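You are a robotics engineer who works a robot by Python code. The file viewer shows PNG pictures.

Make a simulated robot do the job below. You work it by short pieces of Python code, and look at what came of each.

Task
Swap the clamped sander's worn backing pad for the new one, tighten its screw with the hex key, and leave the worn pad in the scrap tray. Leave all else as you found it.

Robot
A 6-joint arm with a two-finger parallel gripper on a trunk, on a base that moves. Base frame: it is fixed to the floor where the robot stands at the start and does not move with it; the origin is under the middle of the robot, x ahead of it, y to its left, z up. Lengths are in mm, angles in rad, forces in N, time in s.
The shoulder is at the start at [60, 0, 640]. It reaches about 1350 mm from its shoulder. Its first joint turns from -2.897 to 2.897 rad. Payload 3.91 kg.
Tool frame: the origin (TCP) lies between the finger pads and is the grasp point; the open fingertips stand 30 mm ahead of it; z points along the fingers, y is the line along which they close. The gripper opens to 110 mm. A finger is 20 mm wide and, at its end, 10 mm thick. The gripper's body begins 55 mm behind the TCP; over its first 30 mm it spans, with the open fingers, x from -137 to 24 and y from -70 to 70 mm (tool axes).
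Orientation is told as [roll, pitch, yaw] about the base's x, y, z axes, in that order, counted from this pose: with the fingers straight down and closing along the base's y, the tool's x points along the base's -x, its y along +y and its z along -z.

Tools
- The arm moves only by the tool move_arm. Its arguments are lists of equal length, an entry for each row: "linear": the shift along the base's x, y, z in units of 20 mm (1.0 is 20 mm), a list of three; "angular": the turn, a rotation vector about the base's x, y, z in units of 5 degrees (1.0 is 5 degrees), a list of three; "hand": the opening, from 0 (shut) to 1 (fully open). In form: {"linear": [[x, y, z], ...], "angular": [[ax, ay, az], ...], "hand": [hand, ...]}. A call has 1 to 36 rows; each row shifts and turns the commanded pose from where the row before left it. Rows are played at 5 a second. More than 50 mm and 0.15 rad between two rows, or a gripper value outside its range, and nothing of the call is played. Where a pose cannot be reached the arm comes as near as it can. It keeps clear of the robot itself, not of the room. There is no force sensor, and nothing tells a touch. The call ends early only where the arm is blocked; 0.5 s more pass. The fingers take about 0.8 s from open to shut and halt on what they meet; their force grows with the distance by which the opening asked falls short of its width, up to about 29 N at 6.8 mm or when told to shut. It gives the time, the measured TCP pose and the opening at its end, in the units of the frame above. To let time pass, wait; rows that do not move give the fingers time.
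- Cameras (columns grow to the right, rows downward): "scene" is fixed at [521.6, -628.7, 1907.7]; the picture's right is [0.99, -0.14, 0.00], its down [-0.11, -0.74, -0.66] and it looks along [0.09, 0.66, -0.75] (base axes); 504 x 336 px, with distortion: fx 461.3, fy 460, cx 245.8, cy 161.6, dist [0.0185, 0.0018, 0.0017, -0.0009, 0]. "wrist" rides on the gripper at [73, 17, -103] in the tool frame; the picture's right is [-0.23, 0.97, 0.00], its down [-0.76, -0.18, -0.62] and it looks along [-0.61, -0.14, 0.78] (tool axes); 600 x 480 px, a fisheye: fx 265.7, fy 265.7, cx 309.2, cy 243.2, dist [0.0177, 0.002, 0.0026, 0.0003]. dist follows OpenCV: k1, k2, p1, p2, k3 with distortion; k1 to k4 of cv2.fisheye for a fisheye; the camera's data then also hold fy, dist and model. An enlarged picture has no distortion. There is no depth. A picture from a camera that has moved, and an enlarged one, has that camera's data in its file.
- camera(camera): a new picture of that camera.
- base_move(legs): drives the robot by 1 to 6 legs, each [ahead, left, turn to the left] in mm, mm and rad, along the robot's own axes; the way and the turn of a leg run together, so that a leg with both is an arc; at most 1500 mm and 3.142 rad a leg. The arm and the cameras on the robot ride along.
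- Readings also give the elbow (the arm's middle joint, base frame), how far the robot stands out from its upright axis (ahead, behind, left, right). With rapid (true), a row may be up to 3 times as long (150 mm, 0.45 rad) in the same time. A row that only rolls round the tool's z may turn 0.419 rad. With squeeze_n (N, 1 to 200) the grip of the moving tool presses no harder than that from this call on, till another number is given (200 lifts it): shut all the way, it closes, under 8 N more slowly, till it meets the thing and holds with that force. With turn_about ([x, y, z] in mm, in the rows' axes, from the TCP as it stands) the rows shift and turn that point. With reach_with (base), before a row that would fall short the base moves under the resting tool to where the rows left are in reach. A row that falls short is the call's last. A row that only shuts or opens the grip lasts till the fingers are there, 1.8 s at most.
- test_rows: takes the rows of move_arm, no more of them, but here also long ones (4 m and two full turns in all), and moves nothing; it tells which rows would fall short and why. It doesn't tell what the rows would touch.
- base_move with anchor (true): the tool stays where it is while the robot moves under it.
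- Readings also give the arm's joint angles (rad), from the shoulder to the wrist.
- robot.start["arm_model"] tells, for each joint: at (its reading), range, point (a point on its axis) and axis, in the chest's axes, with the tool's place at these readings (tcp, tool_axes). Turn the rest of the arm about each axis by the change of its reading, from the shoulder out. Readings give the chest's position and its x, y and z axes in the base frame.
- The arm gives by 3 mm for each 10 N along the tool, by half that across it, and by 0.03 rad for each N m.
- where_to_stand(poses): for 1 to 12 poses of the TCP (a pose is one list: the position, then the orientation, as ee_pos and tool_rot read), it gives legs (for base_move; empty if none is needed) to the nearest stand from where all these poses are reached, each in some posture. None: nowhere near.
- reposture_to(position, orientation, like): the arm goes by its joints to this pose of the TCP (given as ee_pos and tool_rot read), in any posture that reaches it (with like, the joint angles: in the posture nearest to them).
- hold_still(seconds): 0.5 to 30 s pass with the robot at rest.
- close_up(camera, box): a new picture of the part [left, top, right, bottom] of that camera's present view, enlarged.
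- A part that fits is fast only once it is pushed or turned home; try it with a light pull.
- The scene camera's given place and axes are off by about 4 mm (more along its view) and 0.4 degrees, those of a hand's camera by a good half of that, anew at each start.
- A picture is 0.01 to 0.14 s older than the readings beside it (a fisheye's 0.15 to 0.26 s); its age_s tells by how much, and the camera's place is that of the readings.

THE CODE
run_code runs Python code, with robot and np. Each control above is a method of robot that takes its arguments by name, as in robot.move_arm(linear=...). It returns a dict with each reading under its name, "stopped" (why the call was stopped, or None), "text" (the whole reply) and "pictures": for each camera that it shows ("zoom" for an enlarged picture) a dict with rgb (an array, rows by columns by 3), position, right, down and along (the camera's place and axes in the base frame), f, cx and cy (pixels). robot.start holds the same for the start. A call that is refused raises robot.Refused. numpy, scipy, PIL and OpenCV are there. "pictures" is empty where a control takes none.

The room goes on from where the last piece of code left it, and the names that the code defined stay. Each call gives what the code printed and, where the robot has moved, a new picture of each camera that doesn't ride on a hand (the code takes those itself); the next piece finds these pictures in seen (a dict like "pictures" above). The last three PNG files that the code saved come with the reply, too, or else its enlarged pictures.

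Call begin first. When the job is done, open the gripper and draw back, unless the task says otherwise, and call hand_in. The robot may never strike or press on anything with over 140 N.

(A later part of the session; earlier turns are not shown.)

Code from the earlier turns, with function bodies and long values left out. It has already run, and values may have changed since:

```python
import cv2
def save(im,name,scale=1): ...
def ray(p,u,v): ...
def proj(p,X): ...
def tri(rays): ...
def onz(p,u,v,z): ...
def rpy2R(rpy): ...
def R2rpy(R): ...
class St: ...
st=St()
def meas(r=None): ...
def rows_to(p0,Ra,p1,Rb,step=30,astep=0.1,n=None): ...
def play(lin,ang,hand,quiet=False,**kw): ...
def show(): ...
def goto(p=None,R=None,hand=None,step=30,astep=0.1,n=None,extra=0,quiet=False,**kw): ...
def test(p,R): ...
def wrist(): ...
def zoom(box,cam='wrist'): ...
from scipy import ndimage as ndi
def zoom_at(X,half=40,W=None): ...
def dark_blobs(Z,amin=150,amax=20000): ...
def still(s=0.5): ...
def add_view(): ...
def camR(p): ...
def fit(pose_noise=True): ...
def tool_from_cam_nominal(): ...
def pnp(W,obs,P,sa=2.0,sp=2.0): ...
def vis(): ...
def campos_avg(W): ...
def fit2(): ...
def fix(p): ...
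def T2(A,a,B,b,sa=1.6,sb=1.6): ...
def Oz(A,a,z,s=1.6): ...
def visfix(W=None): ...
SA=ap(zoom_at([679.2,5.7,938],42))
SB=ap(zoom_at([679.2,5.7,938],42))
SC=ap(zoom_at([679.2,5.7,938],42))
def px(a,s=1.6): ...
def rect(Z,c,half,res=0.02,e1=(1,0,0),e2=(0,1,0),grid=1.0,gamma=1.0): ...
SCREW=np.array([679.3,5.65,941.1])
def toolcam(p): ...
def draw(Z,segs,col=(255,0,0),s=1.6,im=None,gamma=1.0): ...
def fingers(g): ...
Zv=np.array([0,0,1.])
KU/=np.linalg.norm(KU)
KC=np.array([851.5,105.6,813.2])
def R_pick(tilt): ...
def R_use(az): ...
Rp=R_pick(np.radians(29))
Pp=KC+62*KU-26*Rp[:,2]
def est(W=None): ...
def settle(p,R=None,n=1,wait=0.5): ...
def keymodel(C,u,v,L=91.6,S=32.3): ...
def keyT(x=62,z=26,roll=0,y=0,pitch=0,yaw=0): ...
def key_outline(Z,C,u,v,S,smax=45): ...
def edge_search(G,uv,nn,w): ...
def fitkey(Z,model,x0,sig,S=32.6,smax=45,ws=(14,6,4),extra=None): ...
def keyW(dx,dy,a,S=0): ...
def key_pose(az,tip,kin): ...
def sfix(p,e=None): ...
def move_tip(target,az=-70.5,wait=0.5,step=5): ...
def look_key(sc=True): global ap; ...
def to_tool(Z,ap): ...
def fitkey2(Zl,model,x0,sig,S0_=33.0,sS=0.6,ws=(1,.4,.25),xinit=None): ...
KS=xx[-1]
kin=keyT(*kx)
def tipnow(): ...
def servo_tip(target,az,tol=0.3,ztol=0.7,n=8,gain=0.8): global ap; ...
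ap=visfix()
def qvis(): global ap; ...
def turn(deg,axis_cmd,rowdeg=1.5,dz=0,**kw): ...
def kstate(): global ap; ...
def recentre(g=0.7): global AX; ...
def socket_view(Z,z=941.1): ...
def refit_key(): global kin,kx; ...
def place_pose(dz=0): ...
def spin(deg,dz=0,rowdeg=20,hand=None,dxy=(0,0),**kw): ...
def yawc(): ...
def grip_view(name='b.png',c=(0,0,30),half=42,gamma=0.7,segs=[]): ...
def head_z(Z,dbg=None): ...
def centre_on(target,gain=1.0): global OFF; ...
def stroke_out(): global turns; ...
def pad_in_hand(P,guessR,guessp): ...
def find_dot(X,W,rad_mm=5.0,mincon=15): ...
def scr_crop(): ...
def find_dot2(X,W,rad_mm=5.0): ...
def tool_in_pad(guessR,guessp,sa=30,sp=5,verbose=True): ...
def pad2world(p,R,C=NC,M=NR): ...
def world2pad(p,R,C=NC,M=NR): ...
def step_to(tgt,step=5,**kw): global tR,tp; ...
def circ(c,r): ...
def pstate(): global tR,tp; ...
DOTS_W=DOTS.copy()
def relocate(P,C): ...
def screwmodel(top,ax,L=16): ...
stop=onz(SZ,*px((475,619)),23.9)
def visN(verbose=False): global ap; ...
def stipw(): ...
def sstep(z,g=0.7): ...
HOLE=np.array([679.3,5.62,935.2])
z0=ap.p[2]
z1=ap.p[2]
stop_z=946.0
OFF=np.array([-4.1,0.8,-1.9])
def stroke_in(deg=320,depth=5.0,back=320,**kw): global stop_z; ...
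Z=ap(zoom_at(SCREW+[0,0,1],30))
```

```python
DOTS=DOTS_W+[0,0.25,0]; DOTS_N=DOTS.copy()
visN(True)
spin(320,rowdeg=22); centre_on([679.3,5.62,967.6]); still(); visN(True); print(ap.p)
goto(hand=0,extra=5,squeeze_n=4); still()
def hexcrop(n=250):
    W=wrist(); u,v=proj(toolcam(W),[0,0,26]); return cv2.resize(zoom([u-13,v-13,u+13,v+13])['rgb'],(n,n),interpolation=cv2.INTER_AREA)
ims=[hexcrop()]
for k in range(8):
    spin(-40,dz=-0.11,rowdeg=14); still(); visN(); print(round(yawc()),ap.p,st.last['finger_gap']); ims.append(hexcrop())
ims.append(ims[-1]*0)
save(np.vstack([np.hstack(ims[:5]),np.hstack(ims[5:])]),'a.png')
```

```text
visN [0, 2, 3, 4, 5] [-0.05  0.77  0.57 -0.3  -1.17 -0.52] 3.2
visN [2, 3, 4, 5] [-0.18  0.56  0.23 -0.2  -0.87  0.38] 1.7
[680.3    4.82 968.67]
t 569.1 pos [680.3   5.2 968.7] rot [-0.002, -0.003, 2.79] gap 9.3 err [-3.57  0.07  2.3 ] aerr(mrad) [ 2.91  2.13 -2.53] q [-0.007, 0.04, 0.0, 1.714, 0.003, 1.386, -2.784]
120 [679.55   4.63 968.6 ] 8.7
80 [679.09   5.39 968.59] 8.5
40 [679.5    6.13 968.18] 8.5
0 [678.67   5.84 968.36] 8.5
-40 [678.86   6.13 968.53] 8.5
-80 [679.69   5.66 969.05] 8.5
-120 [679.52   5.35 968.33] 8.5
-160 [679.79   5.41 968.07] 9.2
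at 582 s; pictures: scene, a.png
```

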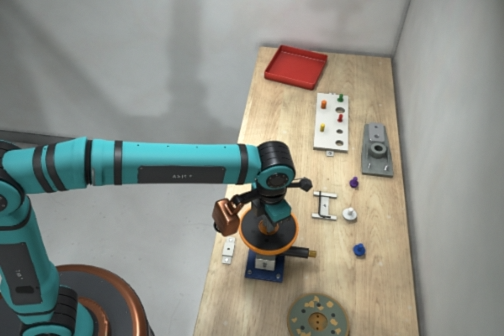

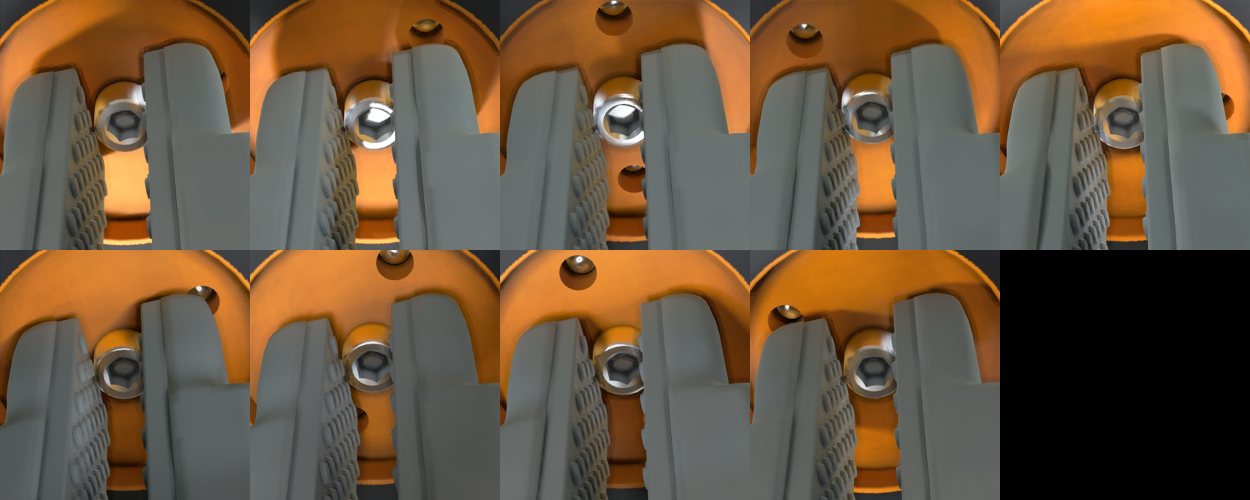

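```python
def ring_centre(Z,c,r=3.28):
    res=0.02; half=5; im=rect(Z,c,half,res,grid=0).astype(np.float32); n=im.shape[0]
    th=np.linspace(0,2*np.pi,90,endpoint=False); g=[cv2.GaussianBlur(im[...,k],(0,0),2) for k in range(3)]
    gx=np.stack([np.gradient(a,axis=1) for a in g]); gy=np.stack([-np.gradient(a,axis=0) for a in g])
    def sc(x,y,r):
        co=[n/2-.5-(y+r*np.sin(th))/res,n/2-.5+(x+r*np.cos(th))/res]
        m=np.sqrt(sum((ndi.map_coordinates(gx[k],co,order=1)*np.cos(th)+ndi.map_coordinates(gy[k],co,order=1)*np.sin(th))**2 for k in range(3)))
        return np.mean(np.sqrt(m))
    b=max((sc(x,y,r),x,y) for x in np.arange(-1,1.01,.08) for y in np.arange(-1,1.01,.08))
    b=max((sc(x,y,rr),x,y,rr) for x in b[1]+np.arange(-.08,.081,.02) for y in b[2]+np.arange(-.08,.081,.02) for rr in (r-.04,r,r+.04))
    return np.array(c)+[b[1],b[2],0],b[3]
def head_fit(Zl,c):
    rays=[]
    for Z in Zl:
        X,r=ring_centre(Z,c); d=X-Z['position']; rays.append((Z['position'],d/np.linalg.norm(d)))
    return tri(rays)
print('original',head_fit([SA,SB,SC],[679.3,5.65,941.3]))
goto(hand=18/110,extra=3,quiet=True,squeeze_n=200); goto(st.p+[0,0,12],step=5,quiet=True)
def survey(yaws):
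    Zl=[]
    for y in yaws:
        spin(y-yawc(),rowdeg=22); still(); visN(); Zl.append(ap(zoom_at(SCREW,30)))
    X,e=head_fit(Zl,[679.3,5.65,941.5]); print('head',X,e)
    save(np.hstack([rect(Z,X,6.5,0.026) for Z in Zl]),'a.png'); return X,Zl
X,Zl=survey([-160,0,160])
```

```text
original (array([678.76,   6.1 , 940.91]), [0.5888237257079144, 0.7628690818887677, 0.20636757153503366])
head [679.27   5.51 941.25] [0.010106166682992055, 0.011428635288305379, 0.012201426865282613]
at 591 s; pictures: scene, a.png
```

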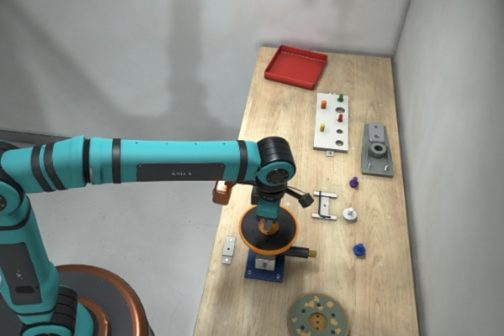

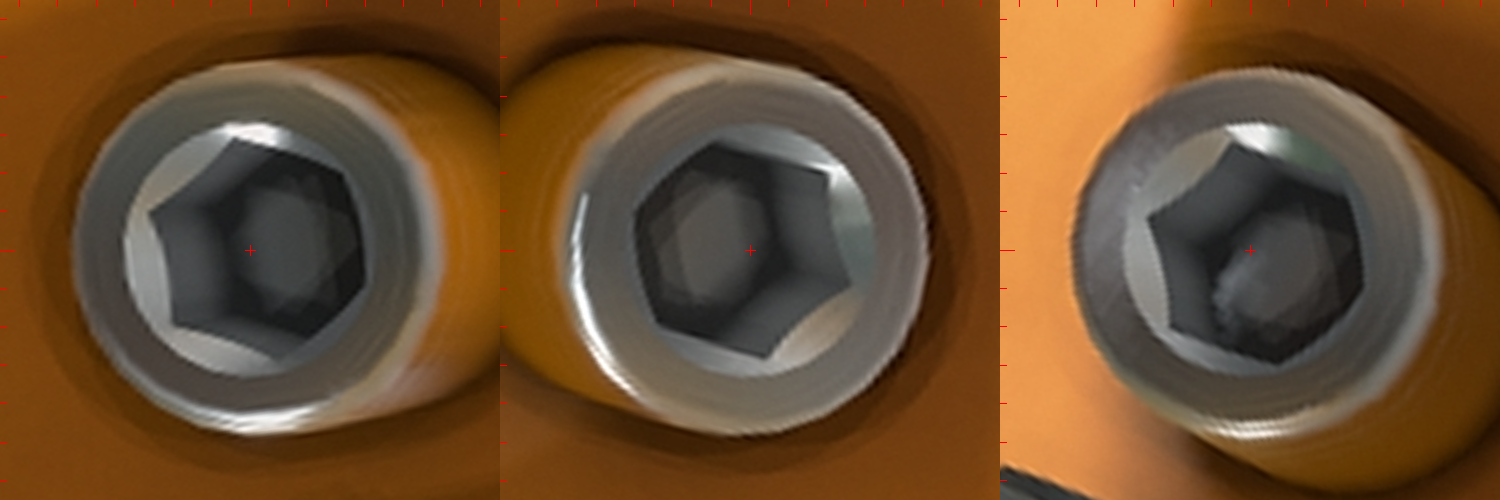

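```python
SCREW_N=X.copy()
goto(st.p+[0,0,60],step=20,quiet=True); spin(74-yawc(),rowdeg=15)
goto([800,180,1030],[0,0,1.29],hand=12/110); OFF=est()[0]-st.p
goto(Pp-120*Rp[:,2]-OFF,Rp); goto(Pp-35*Rp[:,2]-OFF,step=20); still()
settle(Pp-35*Rp[:,2],Rp)
def key_rel(x0):
    """key pose in the tool frame while it lies on the rest; roll, pitch and height are tied to the readings"""
    W=wrist(); Z=fix(zoom_at(KC+40*KU,75,W)); pe,Re=est(W)
    xx=fitkey2([(Z,55,14)],keyW,[0,0,0],[2,2,1.5],S0_=KS,sS=0.01)
    C,u,v=keyW(*xx[:3]); save(draw(Z,keymodel(C,u,v,S=KS),gamma=0.6),'b.png')
    g=Re.T@(C+62*u-pe); print('grip point in tool frame',g,'u',Re.T@u); return g
g=key_rel(None)
```

```text
t 596.1 pos [ 797.3  182.  1030.9] rot [0.001, -0.003, 1.287] gap 12.5 err [-2.7  2.   0.9] aerr(mrad) [ 3.16  0.12 -3.  ] q [-0.243, 0.278, 0.0, 1.302, 0.003, 1.559, -1.047]
t 598.0 pos [798.7 182.8 943.1] rot [-0.506, -0.009, 1.294] gap 12.5 err [-4.8  -0.44  3.1 ] aerr(mrad) [ 8.69 -2.35  6.04] q [-0.314, 0.143, 0.0, 1.684, -0.344, 0.904, -0.817]
t 599.5 pos [837.8 171.6 868.8] rot [-0.506, -0.009, 1.294] gap 12.5 err [-5.27 -0.14  3.14] aerr(mrad) [ 8.69 -2.35  6.04] q [-0.281, 0.227, 0.0, 1.716, -0.363, 0.785, -0.805]
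settled [ 0.72 -0.57  0.71] [-0.29  0.29  4.26]
fitkey2 [-0.29  0.88 -0.17 32.68] sd [0.05 0.07 0.11 0.01] [49] 39.2
grip point in tool frame [-1.01  1.38 61.04] u [-1.   -0.01  0.  ]
at 601 s; pictures: scene, b.png
```

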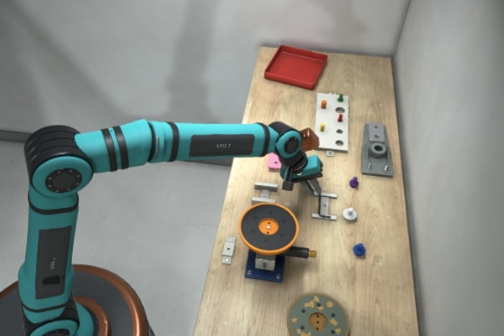

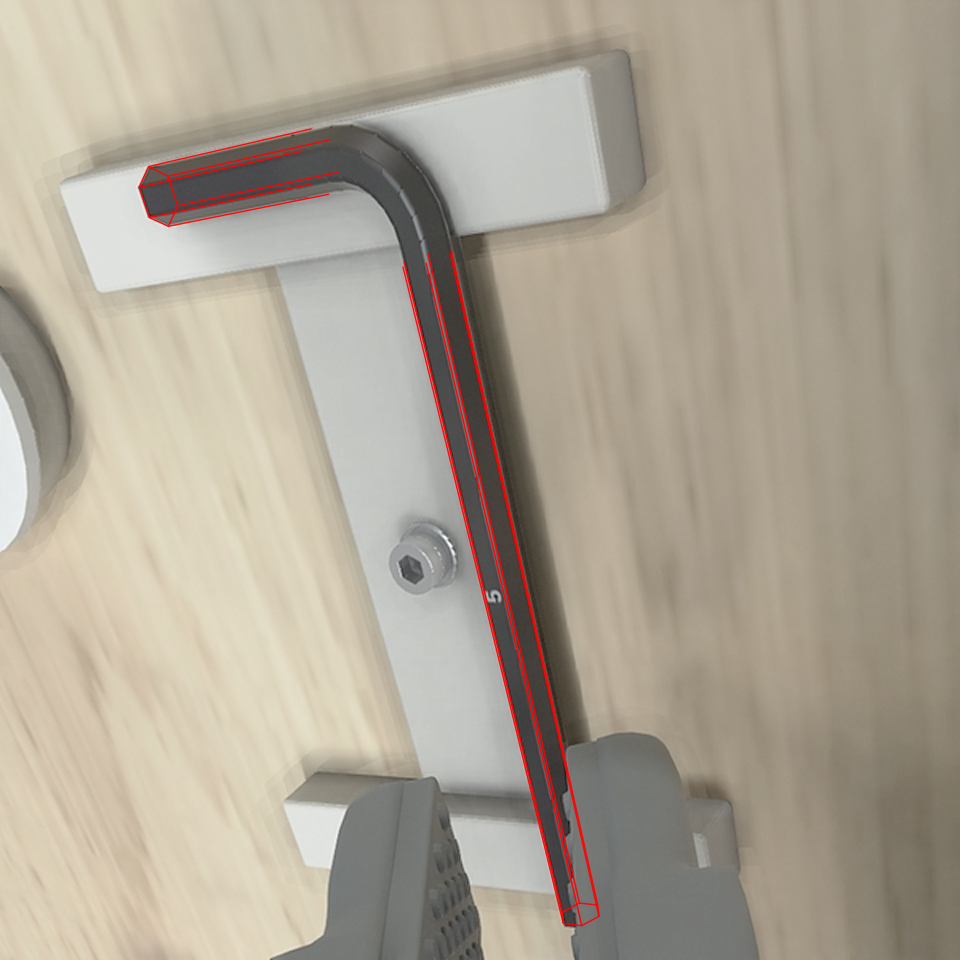

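```python
goto(st.p+Rp@(g-[0,0,33]),step=8,quiet=True); still(); g=key_rel(None)
goto(st.p+Rp@(g-[0,0,24.3]),step=3,quiet=True); still(); g=key_rel(None)
if abs(g[1])>0.8 or g[2]>25.3:
    goto(st.p+Rp@(0.8*(g-[0,0,24.3])),step=3,quiet=True); still(); g=key_rel(None)
print(st.last['finger_gap'])
```

```text
fitkey2 [-0.2  -0.08 -0.24 32.68] sd [0.04 0.06 0.1  0.01] [49] 58.1
grip point in tool frame [ 1.99 -1.1  32.66] u [-1.   -0.01  0.  ]
fitkey2 [-1.07  0.34 -0.35 32.68] sd [0.04 0.06 0.1  0.01] [49] 60.0
grip point in tool frame [ 0.15 -0.01 24.64] u [-1.   -0.01  0.  ]
12.5
at 604 s; pictures: scene, b.png
```

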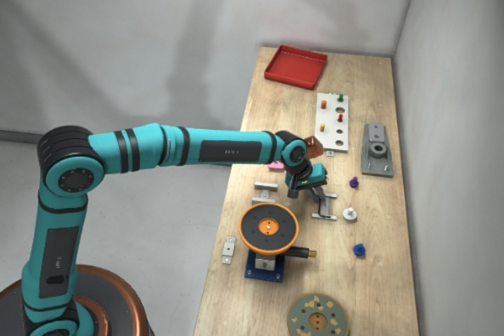

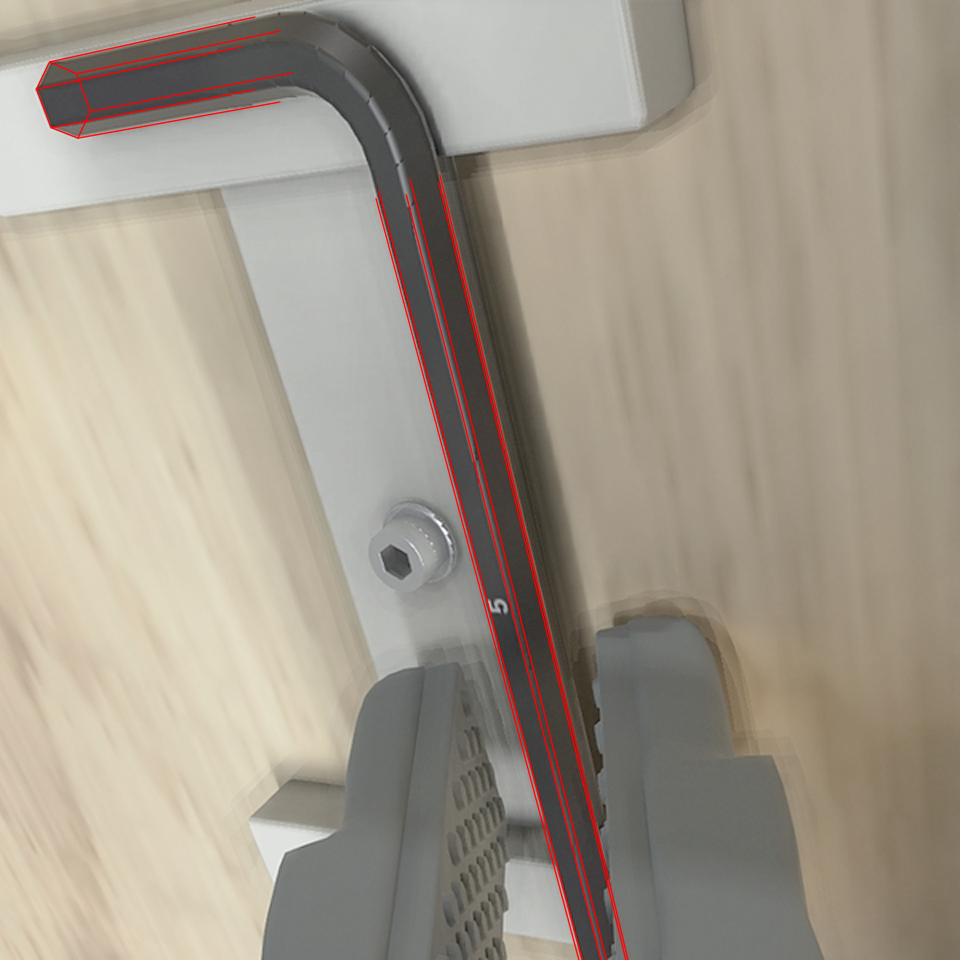

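```python
Ppick_true=est()[0]
goto(hand=0,extra=4,squeeze_n=200); still()
goto(st.p+[0,0,15],step=5,quiet=True); goto(st.p+[0,0,100],step=20); still()
kx=np.array([62,24.3,1.2,-.2,.3,.1]); Zk=refit_key()
goto([800,120,1080],step=30,quiet=True); goto([740,20,1090],[0,0,0],astep=0.12,quiet=True)
SCREW=np.array([679.27,5.51,941.1])
p,R=key_pose(-78,SCREW+[0,0,80],kin); goto(p,R,astep=0.1); still(); OFF=est()[0]-st.p
p,R=key_pose(-78,SCREW+[0,0,14],kin); goto(p-OFF,R,step=15); still(); visN(True)
W=wrist(); u,v=proj(toolcam(W),[45,-10,28]); KT2=toolcam(zoom([u-65,v-65,u+65,v+65]))
Zs=sfix(zoom([247,210,289,238],'scene')); C,u,v=kin
save(np.vstack([draw(Zs,keymodel(ap.p+ap.R@C,ap.R@u,ap.R@v,S=KS),s=2,gamma=0.6),draw(Zs,[],s=2,gamma=0.5)]),'c.png'); save(draw(KT2,keymodel(*kin,S=KS),gamma=0.6),'a.png'); print(tipnow()-SCREW)
```

```text
t 605.5 pos [856.1 168.7 833.5] rot [-0.507, 0.002, 1.283] gap 4.0 err [-5.97  0.66  1.74] aerr(mrad) [ 7.2 -1.8 -2.5] q [-0.276, 0.276, 0.0, 1.714, -0.391, 0.749, -0.775]
t 608.6 pos [856.2 170.  952. ] rot [-0.503, 0.002, 1.285] gap 4.0 err [-5.87  1.96  5.24] aerr(mrad) [ 8.32  2.04 -0.52] q [-0.276, 0.23, 0.0, 1.557, -0.328, 0.941, -0.869]
fitkey2 [61.95 25.77  2.07 -0.36 -0.02  0.16 32.68] sd [0.06 0.47 0.28 0.08 0.28 0.11 0.01] [49] 14.6
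t 618.1 pos [ 666.   -59.5 1069.6] rot [1.082, -0.005, -1.364] gap 4.0 err [-4.04  0.3   3.43] aerr(mrad) [-2.88  0.73 -4.37] q [0.222, -0.262, 0.0, 2.021, 0.866, 0.496, 0.555]
t 620.1 pos [669.1 -57.8 998. ] rot [1.084, -0.005, -1.369] gap 4.0 err [-4.79  2.1   1.51] aerr(mrad) [-2.47 -1.22 -9.37] q [0.216, -0.236, 0.0, 2.131, 1.096, 0.414, 0.3]
visN [0, 1, 2, 4, 5] [ 0.97  1.65  0.74  0.36 -1.12  1.11] 7.0
[ 0.34  1.36 12.44]
at 621 s; pictures: scene, c.png, a.png
```

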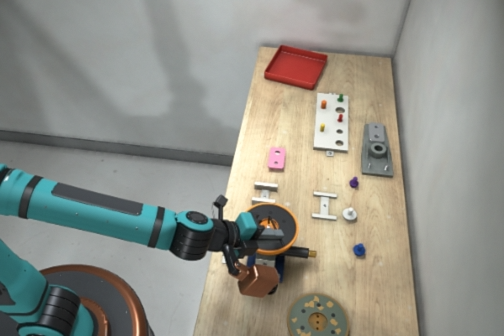

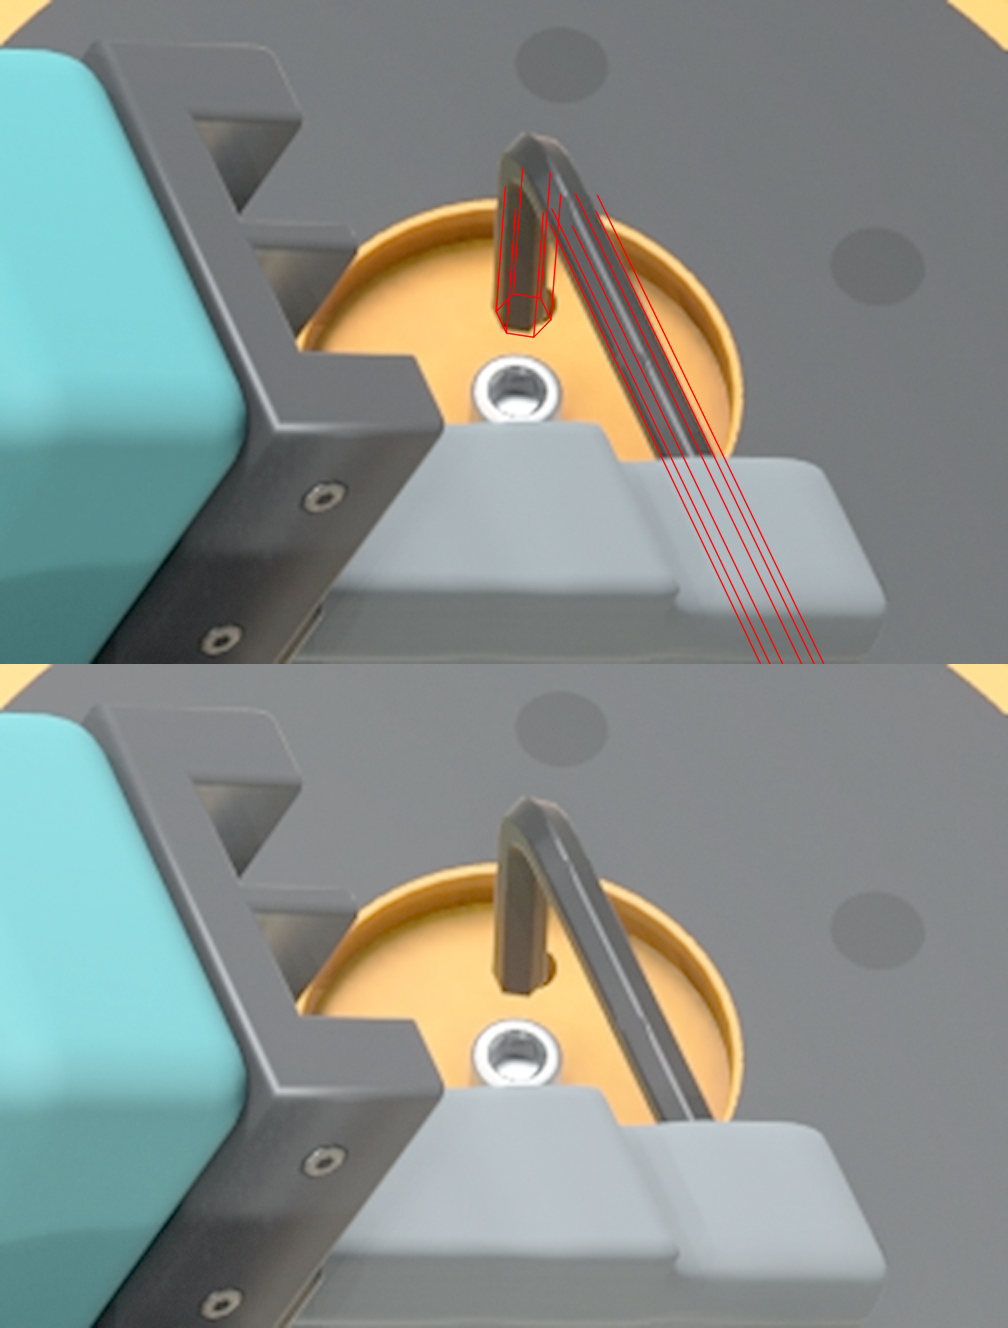

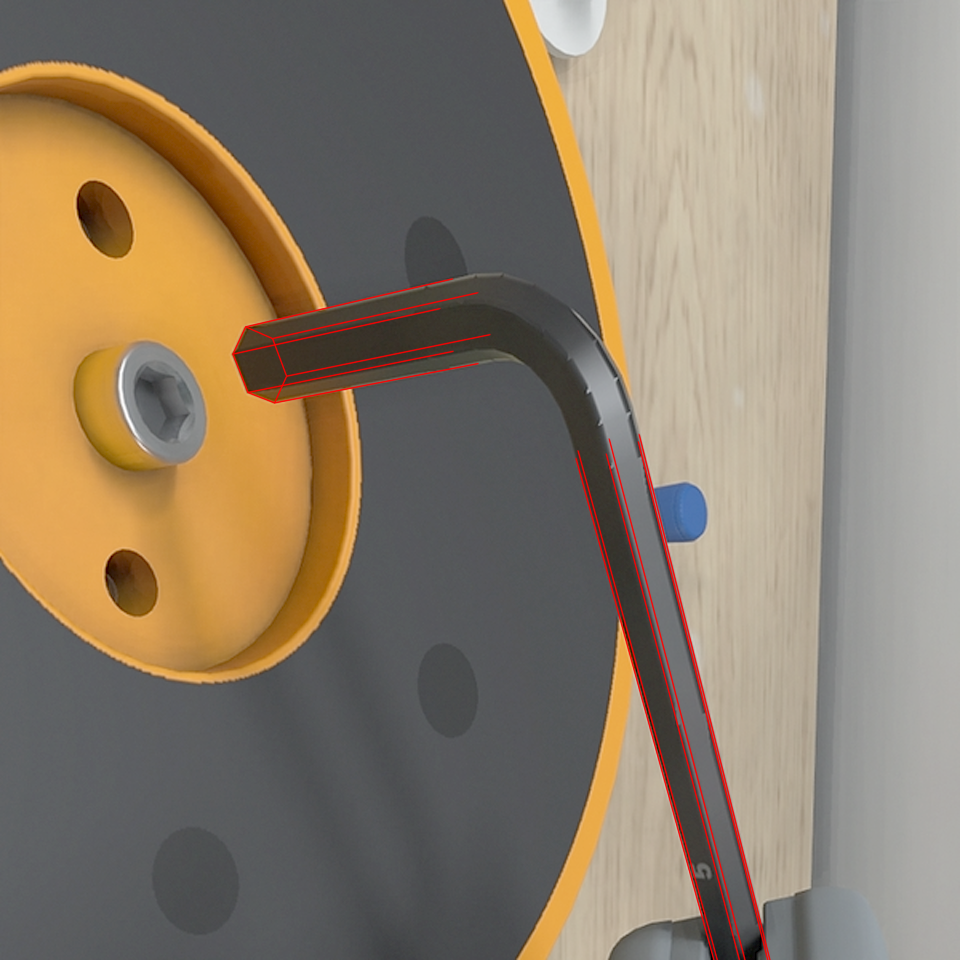

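```python
xx=fitkey2([(KT2,45,8),(to_tool(Zs,ap),40,6)],keyT,[62,24.7,1.3,-.25,0.2,0.15],[2,1.,1.5,.3,.7,.4],S0_=KS,sS=0.1)
kx=xx[:-1]; kin=keyT(*kx); print(tipnow()-SCREW)
C,u,v=kin; save(draw(Zs,keymodel(ap.p+ap.R@C,ap.R@u,ap.R@v,S=KS),s=2,gamma=0.6),'c.png')
visfix=lambda W=None: visN()
AX=SCREW-(ap.p-st.p); turn(60,AX,rowdeg=4); still(); visN(True); print(tipnow()-SCREW)
save(np.hstack([rect(ap(zoom_at(SCREW,30)),[679.27,5.51,z],6.5,0.02) for z in (941.25,937.85)]),'a.png')
move_tip(SCREW+[0,0,4],az=-18); visN(); print(tipnow()-SCREW)
servo_tip(SCREW+[0,0,1.5],-18,tol=0.4,n=5,gain=0.6)
Z,Zs=look_key(False)
```

```text
fitkey2 [62.09 24.68  1.39 -0.19 -0.1   0.07 32.7 ] sd [0.07 0.16 0.21 0.07 0.21 0.12 0.08] [49, 47] 95.2
[-0.15  1.33 12.98]
visN [0, 1, 3, 4, 5] [-1.39 -0.07 -0.31  0.3  -0.35  0.56] 3.4
[-0.49  2.38 13.95]
[-0.08 -1.57  4.06]
   tip err [ 0.11 -0.11  0.59]
ok [-0.11  0.11 -0.59]
tip-screw [ 0.1  -0.11  2.1 ] az -18.24 V [-0.4   0.12] true-cmd [-2.84  1.74  3.57] gap 4.0
at 628 s; pictures: scene, c.png, a.png, b.png
```

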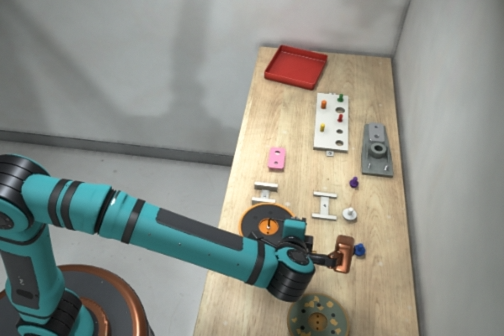

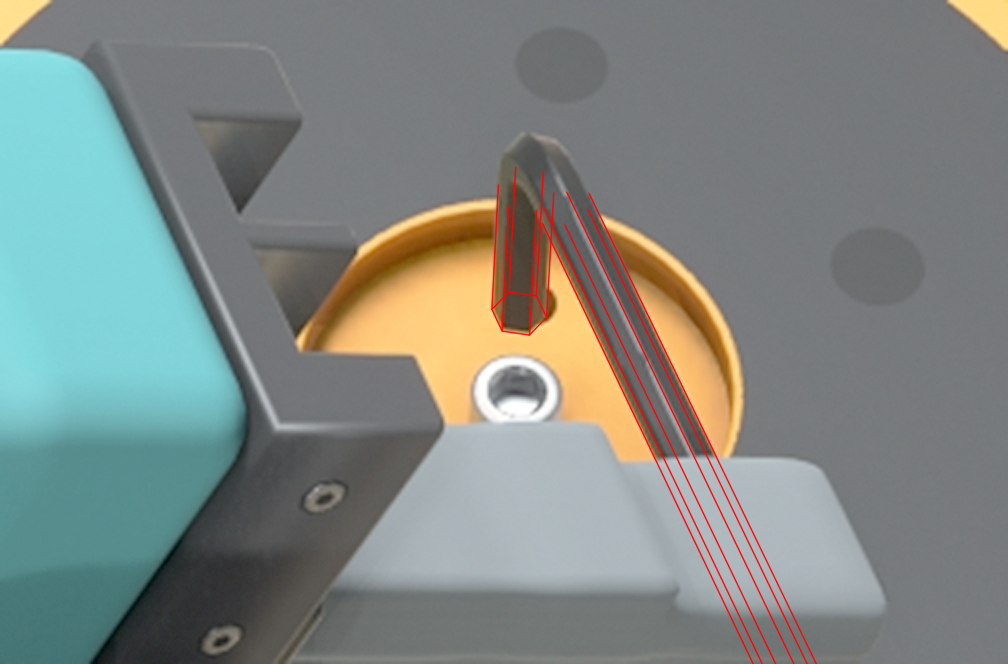

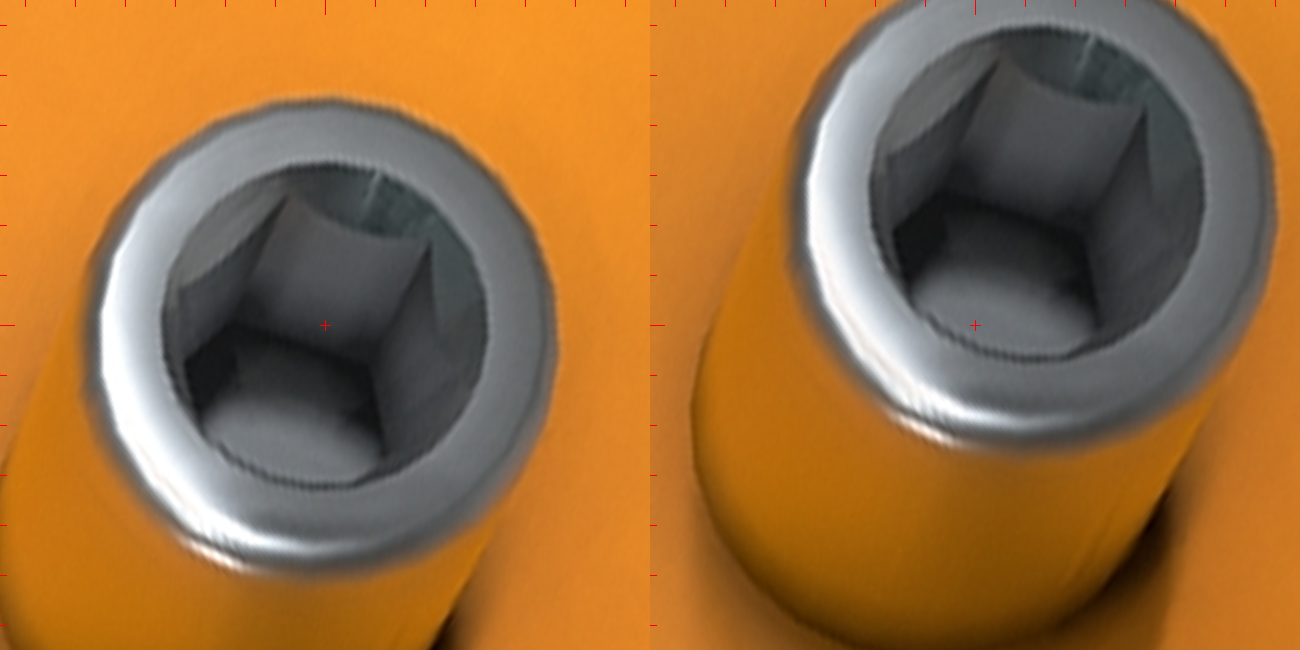

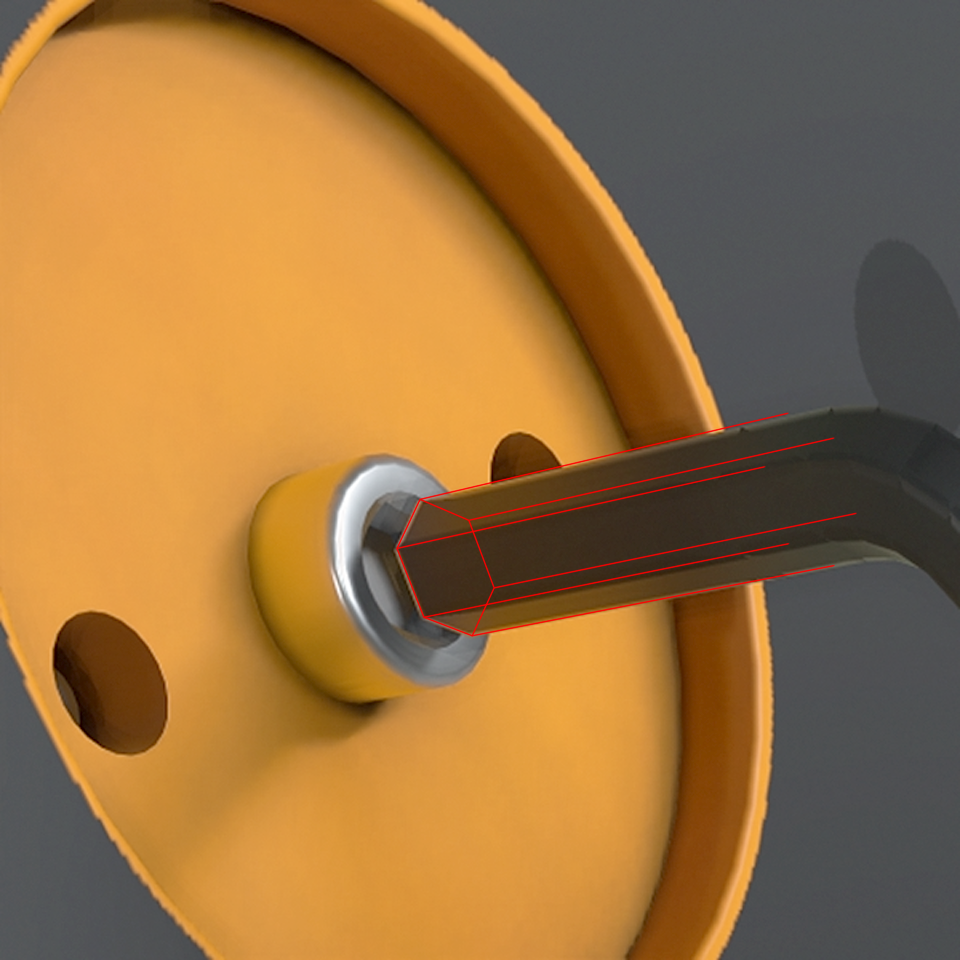

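```python
def insert_key(n=8):
    z_free=(ap.p-st.p)[2]
    for k in range(n):
        e=tipnow()-SCREW
        goto(st.p+np.r_[-0.4*e[:2],-1.0],quiet=True); still(); visN(); e=tipnow()-SCREW; over=(ap.p-st.p)[2]-z_free
        print('tip',e,'true-cmd',ap.p-st.p,'over',round(over,2))
        if e[2]<-3.2 and over>0.6: break
        if over>2.0: print('blocked'); break
insert_key(); Z,Zs=look_key(False)
```

```text
tip [0.28 0.35 0.77] true-cmd [-2.64  2.16  3.26] over -0.31
tip [ 0.29 -0.28  0.51] true-cmd [-2.53  1.68  4.03] over 0.46
tip [-0.42  0.14 -0.6 ] true-cmd [-3.13  1.95  3.89] over 0.32
tip [-0.26  0.18 -0.88] true-cmd [-3.    1.96  4.38] over 0.8
tip [-0.26 -0.02 -1.04] true-cmd [-3.37  1.46  5.19] over 1.62
tip [-0.2  -0.09 -1.26] true-cmd [-3.32  1.29  5.77] over 2.19
blocked
tip-screw [-0.2  -0.09 -1.26] az -18.53 V [-0.58  0.52] true-cmd [-3.32  1.29  5.76] gap 4.0
at 633 s; pictures: scene, b.png
```

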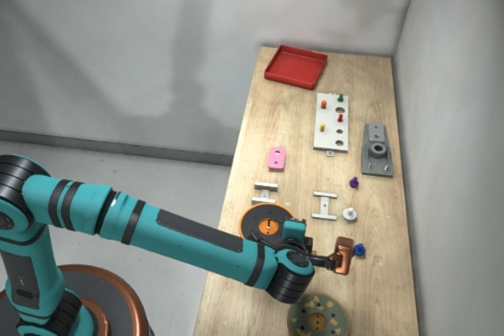

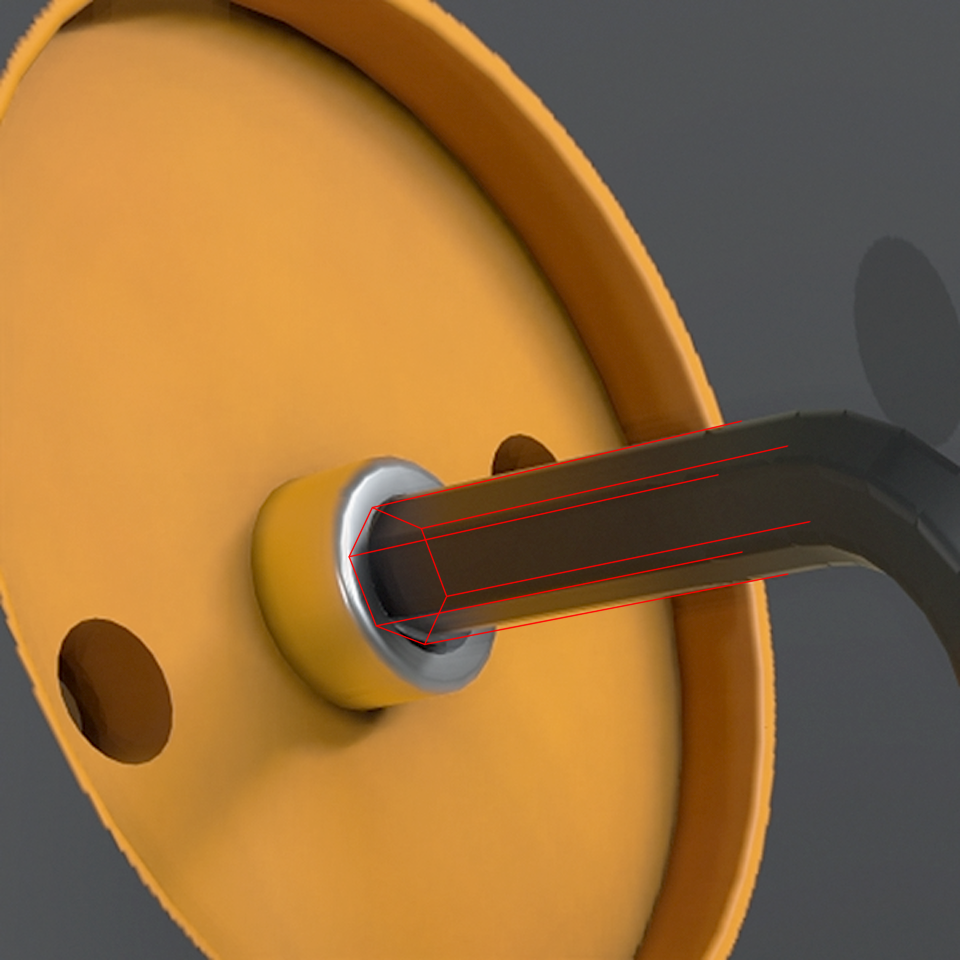

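```python
for d in [(0.4,0.0,0.8),(0.3,-0.2,0),(0,0.5,0),(0.3,0,0),(0,-0.6,0)]:
    goto(st.p+np.array(d),quiet=True); still(); visN(); e=tipnow()-SCREW; print('tip',e,'true-cmd',ap.p-st.p)
    if e[2]<-1.7: break
Z,Zs=look_key(False)
```

```text
tip [-0.15 -0.14 -1.39] true-cmd [-3.64  1.22  4.8 ]
tip [ 0.22  0.2  -3.71] true-cmd [-3.62  2.27  3.  ]
tip-screw [ 0.22  0.19 -3.71] az -18.22 V [-0.26  0.25] true-cmd [-3.63  2.26  3.  ] gap 4.3
at 635 s; pictures: scene, b.png
```

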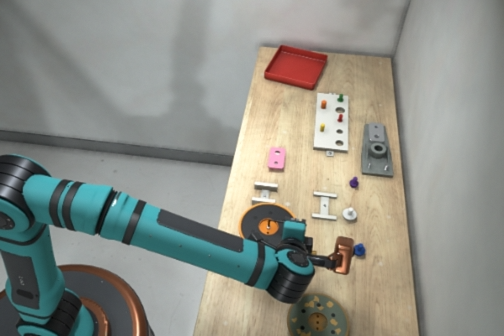

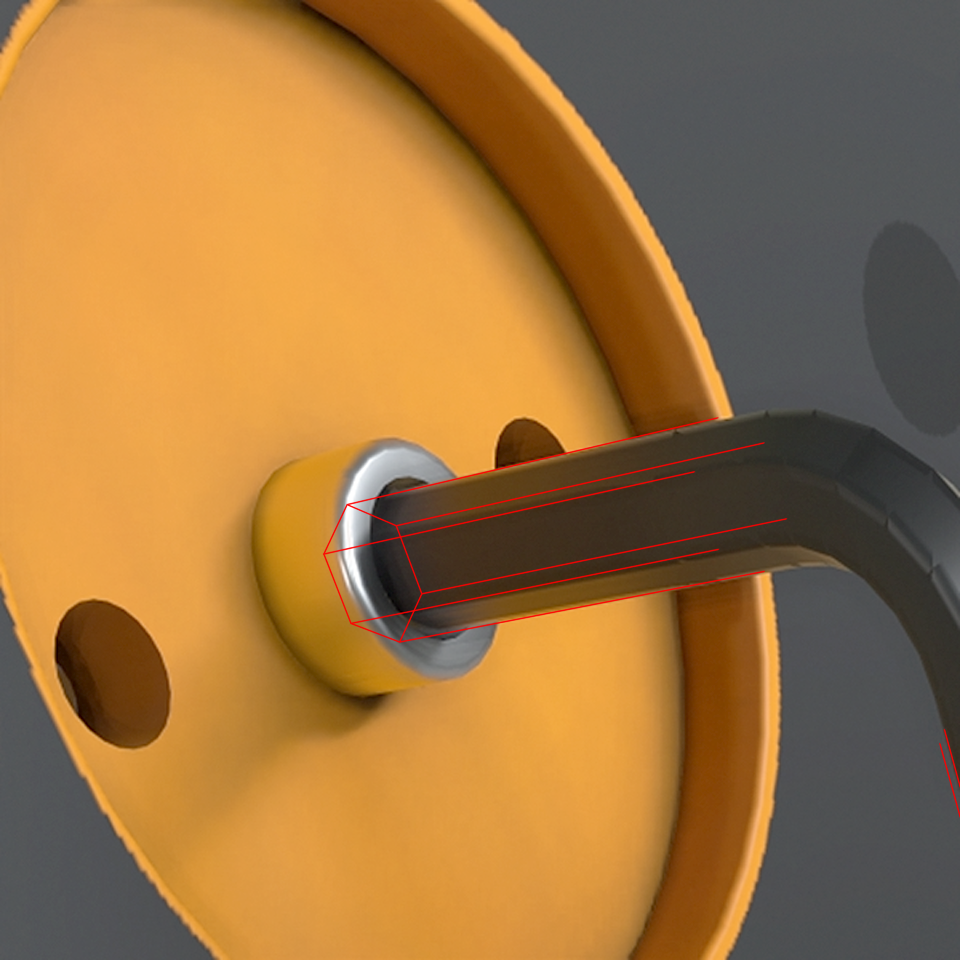

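```python
goto(st.p+[0,0,-1.0],quiet=True); still(); visN()
AX=SCREW-np.array([-3.3,2.0,0]); LOG=[]
def kstate():
    visN(); C,u,v=kin; Uc=st.R@u; U=ap.R@u; t=np.cross(Zv,U); d=ap.p-st.p-(SCREW-AX); e=tipnow()-SCREW
    ac,at=np.degrees(np.arctan2(Uc[1],Uc[0])),np.degrees(np.arctan2(U[1],U[0]))
    print('cmd %.1f true %.1f lag %.2f'%(ac,at,at-ac),'tip r/t/z',np.array([e@U,e@t,e[2]]),'defl r/t/z',np.array([d@U,d@t,d[2]]),'tilt r/t',np.degrees([(ap.R@v)@U,(ap.R@v)@t]),'gap',st.last['finger_gap'])
    LOG.append((ac,at,e@t,d@t)); return at-ac,e@t,d@t
kstate()
for i in range(10):
    turn(-2,AX,rowdeg=1); still(); lag,et,dt=kstate()
    if lag>0.9 or abs(et)>1.3 or dt>1.8: break
Z,Zs=look_key(False)
```

```text
cmd -17.9 true -18.4 lag -0.47 tip r/t/z [ 0.03  0.35 -3.75] defl r/t/z [-0.62 -0.03  3.93] tilt r/t [-0.   0.3] gap 4.3
cmd -19.9 true -20.1 lag -0.16 tip r/t/z [ 0.15  0.31 -3.91] defl r/t/z [-0.27  0.17  3.52] tilt r/t [0.   0.43] gap 4.2
cmd -21.9 true -22.0 lag -0.15 tip r/t/z [ 0.28  0.55 -3.9 ] defl r/t/z [-0.18  0.69  3.73] tilt r/t [-0.    0.08] gap 4.2
cmd -23.9 true -24.3 lag -0.38 tip r/t/z [ 0.22  0.59 -4.05] defl r/t/z [-0.34  0.39  3.56] tilt r/t [0.  0.2] gap 4.2
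cmd -25.9 true -26.2 lag -0.35 tip r/t/z [ 0.35  0.78 -4.14] defl r/t/z [-0.15  0.57  3.37] tilt r/t [0.   0.26] gap 4.2
cmd -27.9 true -28.5 lag -0.59 tip r/t/z [ 0.45  0.6  -4.44] defl r/t/z [-0.06 -0.    2.86] tilt r/t [-0.    0.42] gap 4.4
cmd -29.9 true -30.3 lag -0.36 tip r/t/z [ 0.37  0.7  -4.27] defl r/t/z [-0.27  0.47  3.46] tilt r/t [-0.    0.27] gap 4.3
cmd -31.9 true -32.2 lag -0.30 tip r/t/z [ 0.44  0.71 -4.31] defl r/t/z [-0.08  0.46  3.23] tilt r/t [-0.    0.37] gap 3.9
cmd -33.9 true -34.3 lag -0.40 tip r/t/z [ 0.38 -0.52 -4.29] defl r/t/z [-0.26 -0.75  3.47] tilt r/t [0.   0.21] gap 3.9
cmd -35.9 true -36.3 lag -0.40 tip r/t/z [ 0.27 -0.19 -4.04] defl r/t/z [-0.3  -0.32  3.62] tilt r/t [-0.   0.1] gap 4.1
cmd -37.9 true -38.4 lag -0.56 tip r/t/z [ 0.38  0.69 -4.35] defl r/t/z [-0.21  0.28  3.19] tilt r/t [0.   0.22] gap 4.1
tip-screw [ 0.7   0.33 -4.35] az -38.45 V [-0.22  0.46] true-cmd [-3.27  2.33  3.19] gap 4.1
at 649 s; pictures: scene, b.png
```

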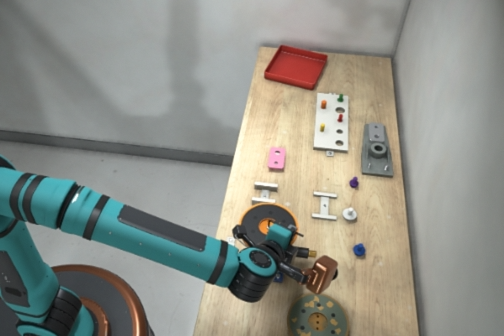

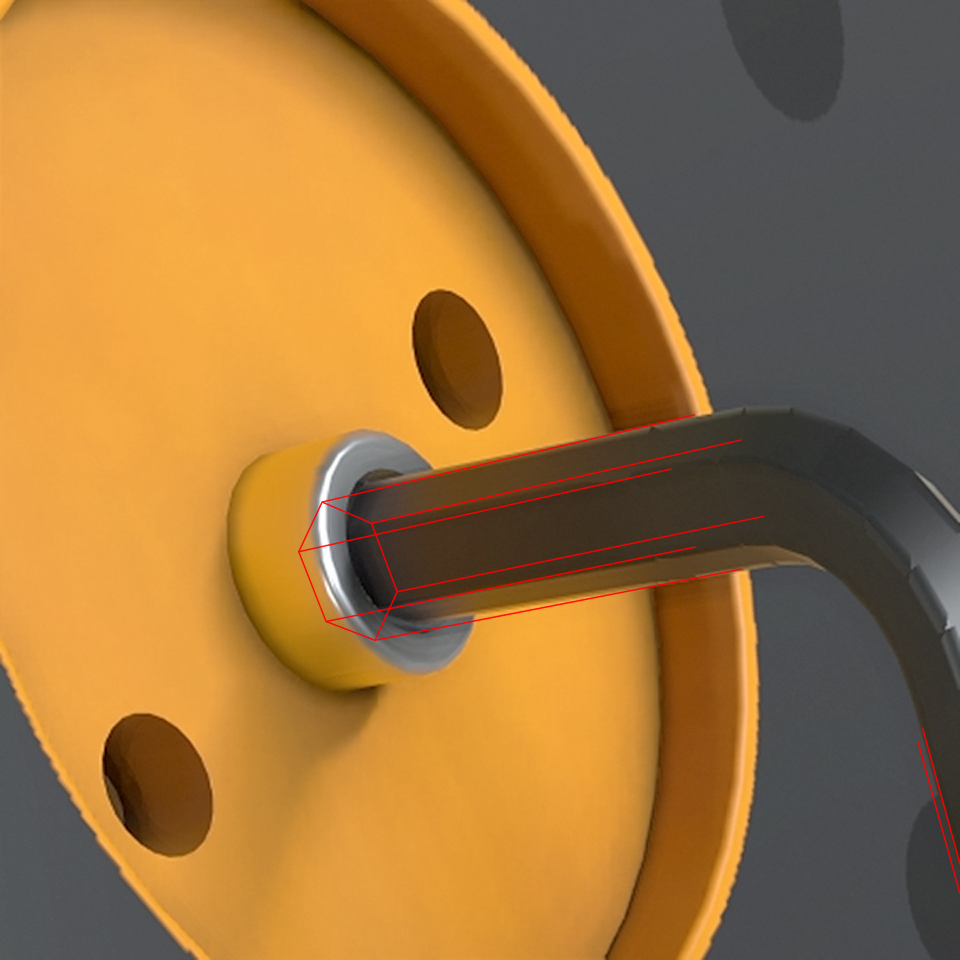

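```python
for i in range(20):
    e=tipnow()-SCREW
    if np.hypot(*e[:2])>0.7: recentre(0.4)
    turn(-3,AX,rowdeg=1); still(); lag,et,dt=kstate()
    if lag>0.6 or abs(et)>1.4 or dt>1.8: break
print(st.last['joint angles'])
Z,Zs=look_key(True)
```

```text
cmd -40.9 true -41.3 lag -0.40 tip r/t/z [ 0.31 -0.03 -4.12] defl r/t/z [-0.36 -0.39  3.6 ] tilt r/t [-0.    0.38] gap 4.1
cmd -43.9 true -44.0 lag -0.07 tip r/t/z [ 0.32 -0.26 -4.05] defl r/t/z [-0.05  0.05  3.52] tilt r/t [-0.   -0.02] gap 4.1
cmd -46.9 true -47.1 lag -0.23 tip r/t/z [ 0.29  0.17 -3.87] defl r/t/z [-0.34  0.05  3.92] tilt r/t [-0.   0.3] gap 4.1
cmd -49.9 true -50.0 lag -0.15 tip r/t/z [ 0.46  0.23 -4.32] defl r/t/z [-0.01  0.28  3.29] tilt r/t [-0.    0.19] gap 4.2
cmd -52.9 true -53.5 lag -0.57 tip r/t/z [ 0.43 -0.43 -4.33] defl r/t/z [-0.27 -0.82  3.41] tilt r/t [0.   0.17] gap 4.2
cmd -55.9 true -56.4 lag -0.49 tip r/t/z [ 0.39  0.22 -4.25] defl r/t/z [-0.28  0.    3.53] tilt r/t [-0.    0.07] gap 4.3
cmd -58.9 true -59.4 lag -0.46 tip r/t/z [ 0.53  0.41 -4.55] defl r/t/z [0.02 0.25 2.98] tilt r/t [0.   0.05] gap 4.0
cmd -61.9 true -62.4 lag -0.46 tip r/t/z [ 0.37  0.37 -4.27] defl r/t/z [-0.19  0.13  3.33] tilt r/t [0.   0.13] gap 4.0
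cmd -64.9 true -65.0 lag -0.14 tip r/t/z [ 0.44  0.58 -4.35] defl r/t/z [-0.04  0.84  3.38] tilt r/t [-0.   -0.06] gap 4.0
cmd -67.9 true -68.3 lag -0.36 tip r/t/z [ 0.29  0.12 -4.05] defl r/t/z [-0.4  -0.09  3.79] tilt r/t [-0.    0.24] gap 4.0
cmd -70.9 true -71.2 lag -0.28 tip r/t/z [ 0.4   0.19 -4.25] defl r/t/z [-0.32  0.05  3.68] tilt r/t [-0.    0.25] gap 4.0
cmd -73.9 true -74.4 lag -0.50 tip r/t/z [ 0.43 -0.5  -4.29] defl r/t/z [-0.32 -0.83  3.58] tilt r/t [-0.   0.2] gap 4.2
cmd -76.9 true -77.1 lag -0.25 tip r/t/z [ 0.42 -0.08 -4.25] defl r/t/z [-0.17 -0.29  3.42] tilt r/t [-0.   0.4] gap 4.0
cmd -79.9 true -80.2 lag -0.29 tip r/t/z [ 0.48  0.02 -4.32] defl r/t/z [-0.05 -0.1   3.29] tilt r/t [0.   0.23] gap 4.3
cmd -82.9 true -82.9 lag -0.00 tip r/t/z [ 0.42  0.05 -4.27] defl r/t/z [-0.21  0.19  3.67] tilt r/t [-0.   0.3] gap 4.3
cmd -85.9 true -86.2 lag -0.34 tip r/t/z [ 0.49  0.35 -4.37] defl r/t/z [-0.1  -0.03  3.2 ] tilt r/t [-0.    0.48] gap 4.3
cmd -88.9 true -89.6 lag -0.67 tip r/t/z [ 0.46  0.15 -4.31] defl r/t/z [-0.33 -0.56  3.43] tilt r/t [-0.    0.46] gap 4.3
cmd -91.9 true -92.1 lag -0.20 tip r/t/z [ 0.41 -0.05 -4.23] defl r/t/z [-0.2  -0.17  3.53] tilt r/t [0.   0.35] gap 4.3
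cmd -94.9 true -95.1 lag -0.20 tip r/t/z [ 0.46  0.16 -4.29] defl r/t/z [-0.29 -0.05  3.65] tilt r/t [0.   0.47] gap 4.1
cmd -97.9 true -98.0 lag -0.10 tip r/t/z [ 0.43  0.43 -4.19] defl r/t/z [-0.13  0.29  3.48] tilt r/t [-0.    0.52] gap 4.1
[0.07, -0.283, 0.0, 2.203, -0.415, 0.154, 2.019]
tip-screw [ 0.37 -0.47 -4.19] az -98.0 V [0.54 0.16] true-cmd [-2.45  2.16  3.49] gap 4.1
at 679 s; pictures: scene, b.png, c.png
```

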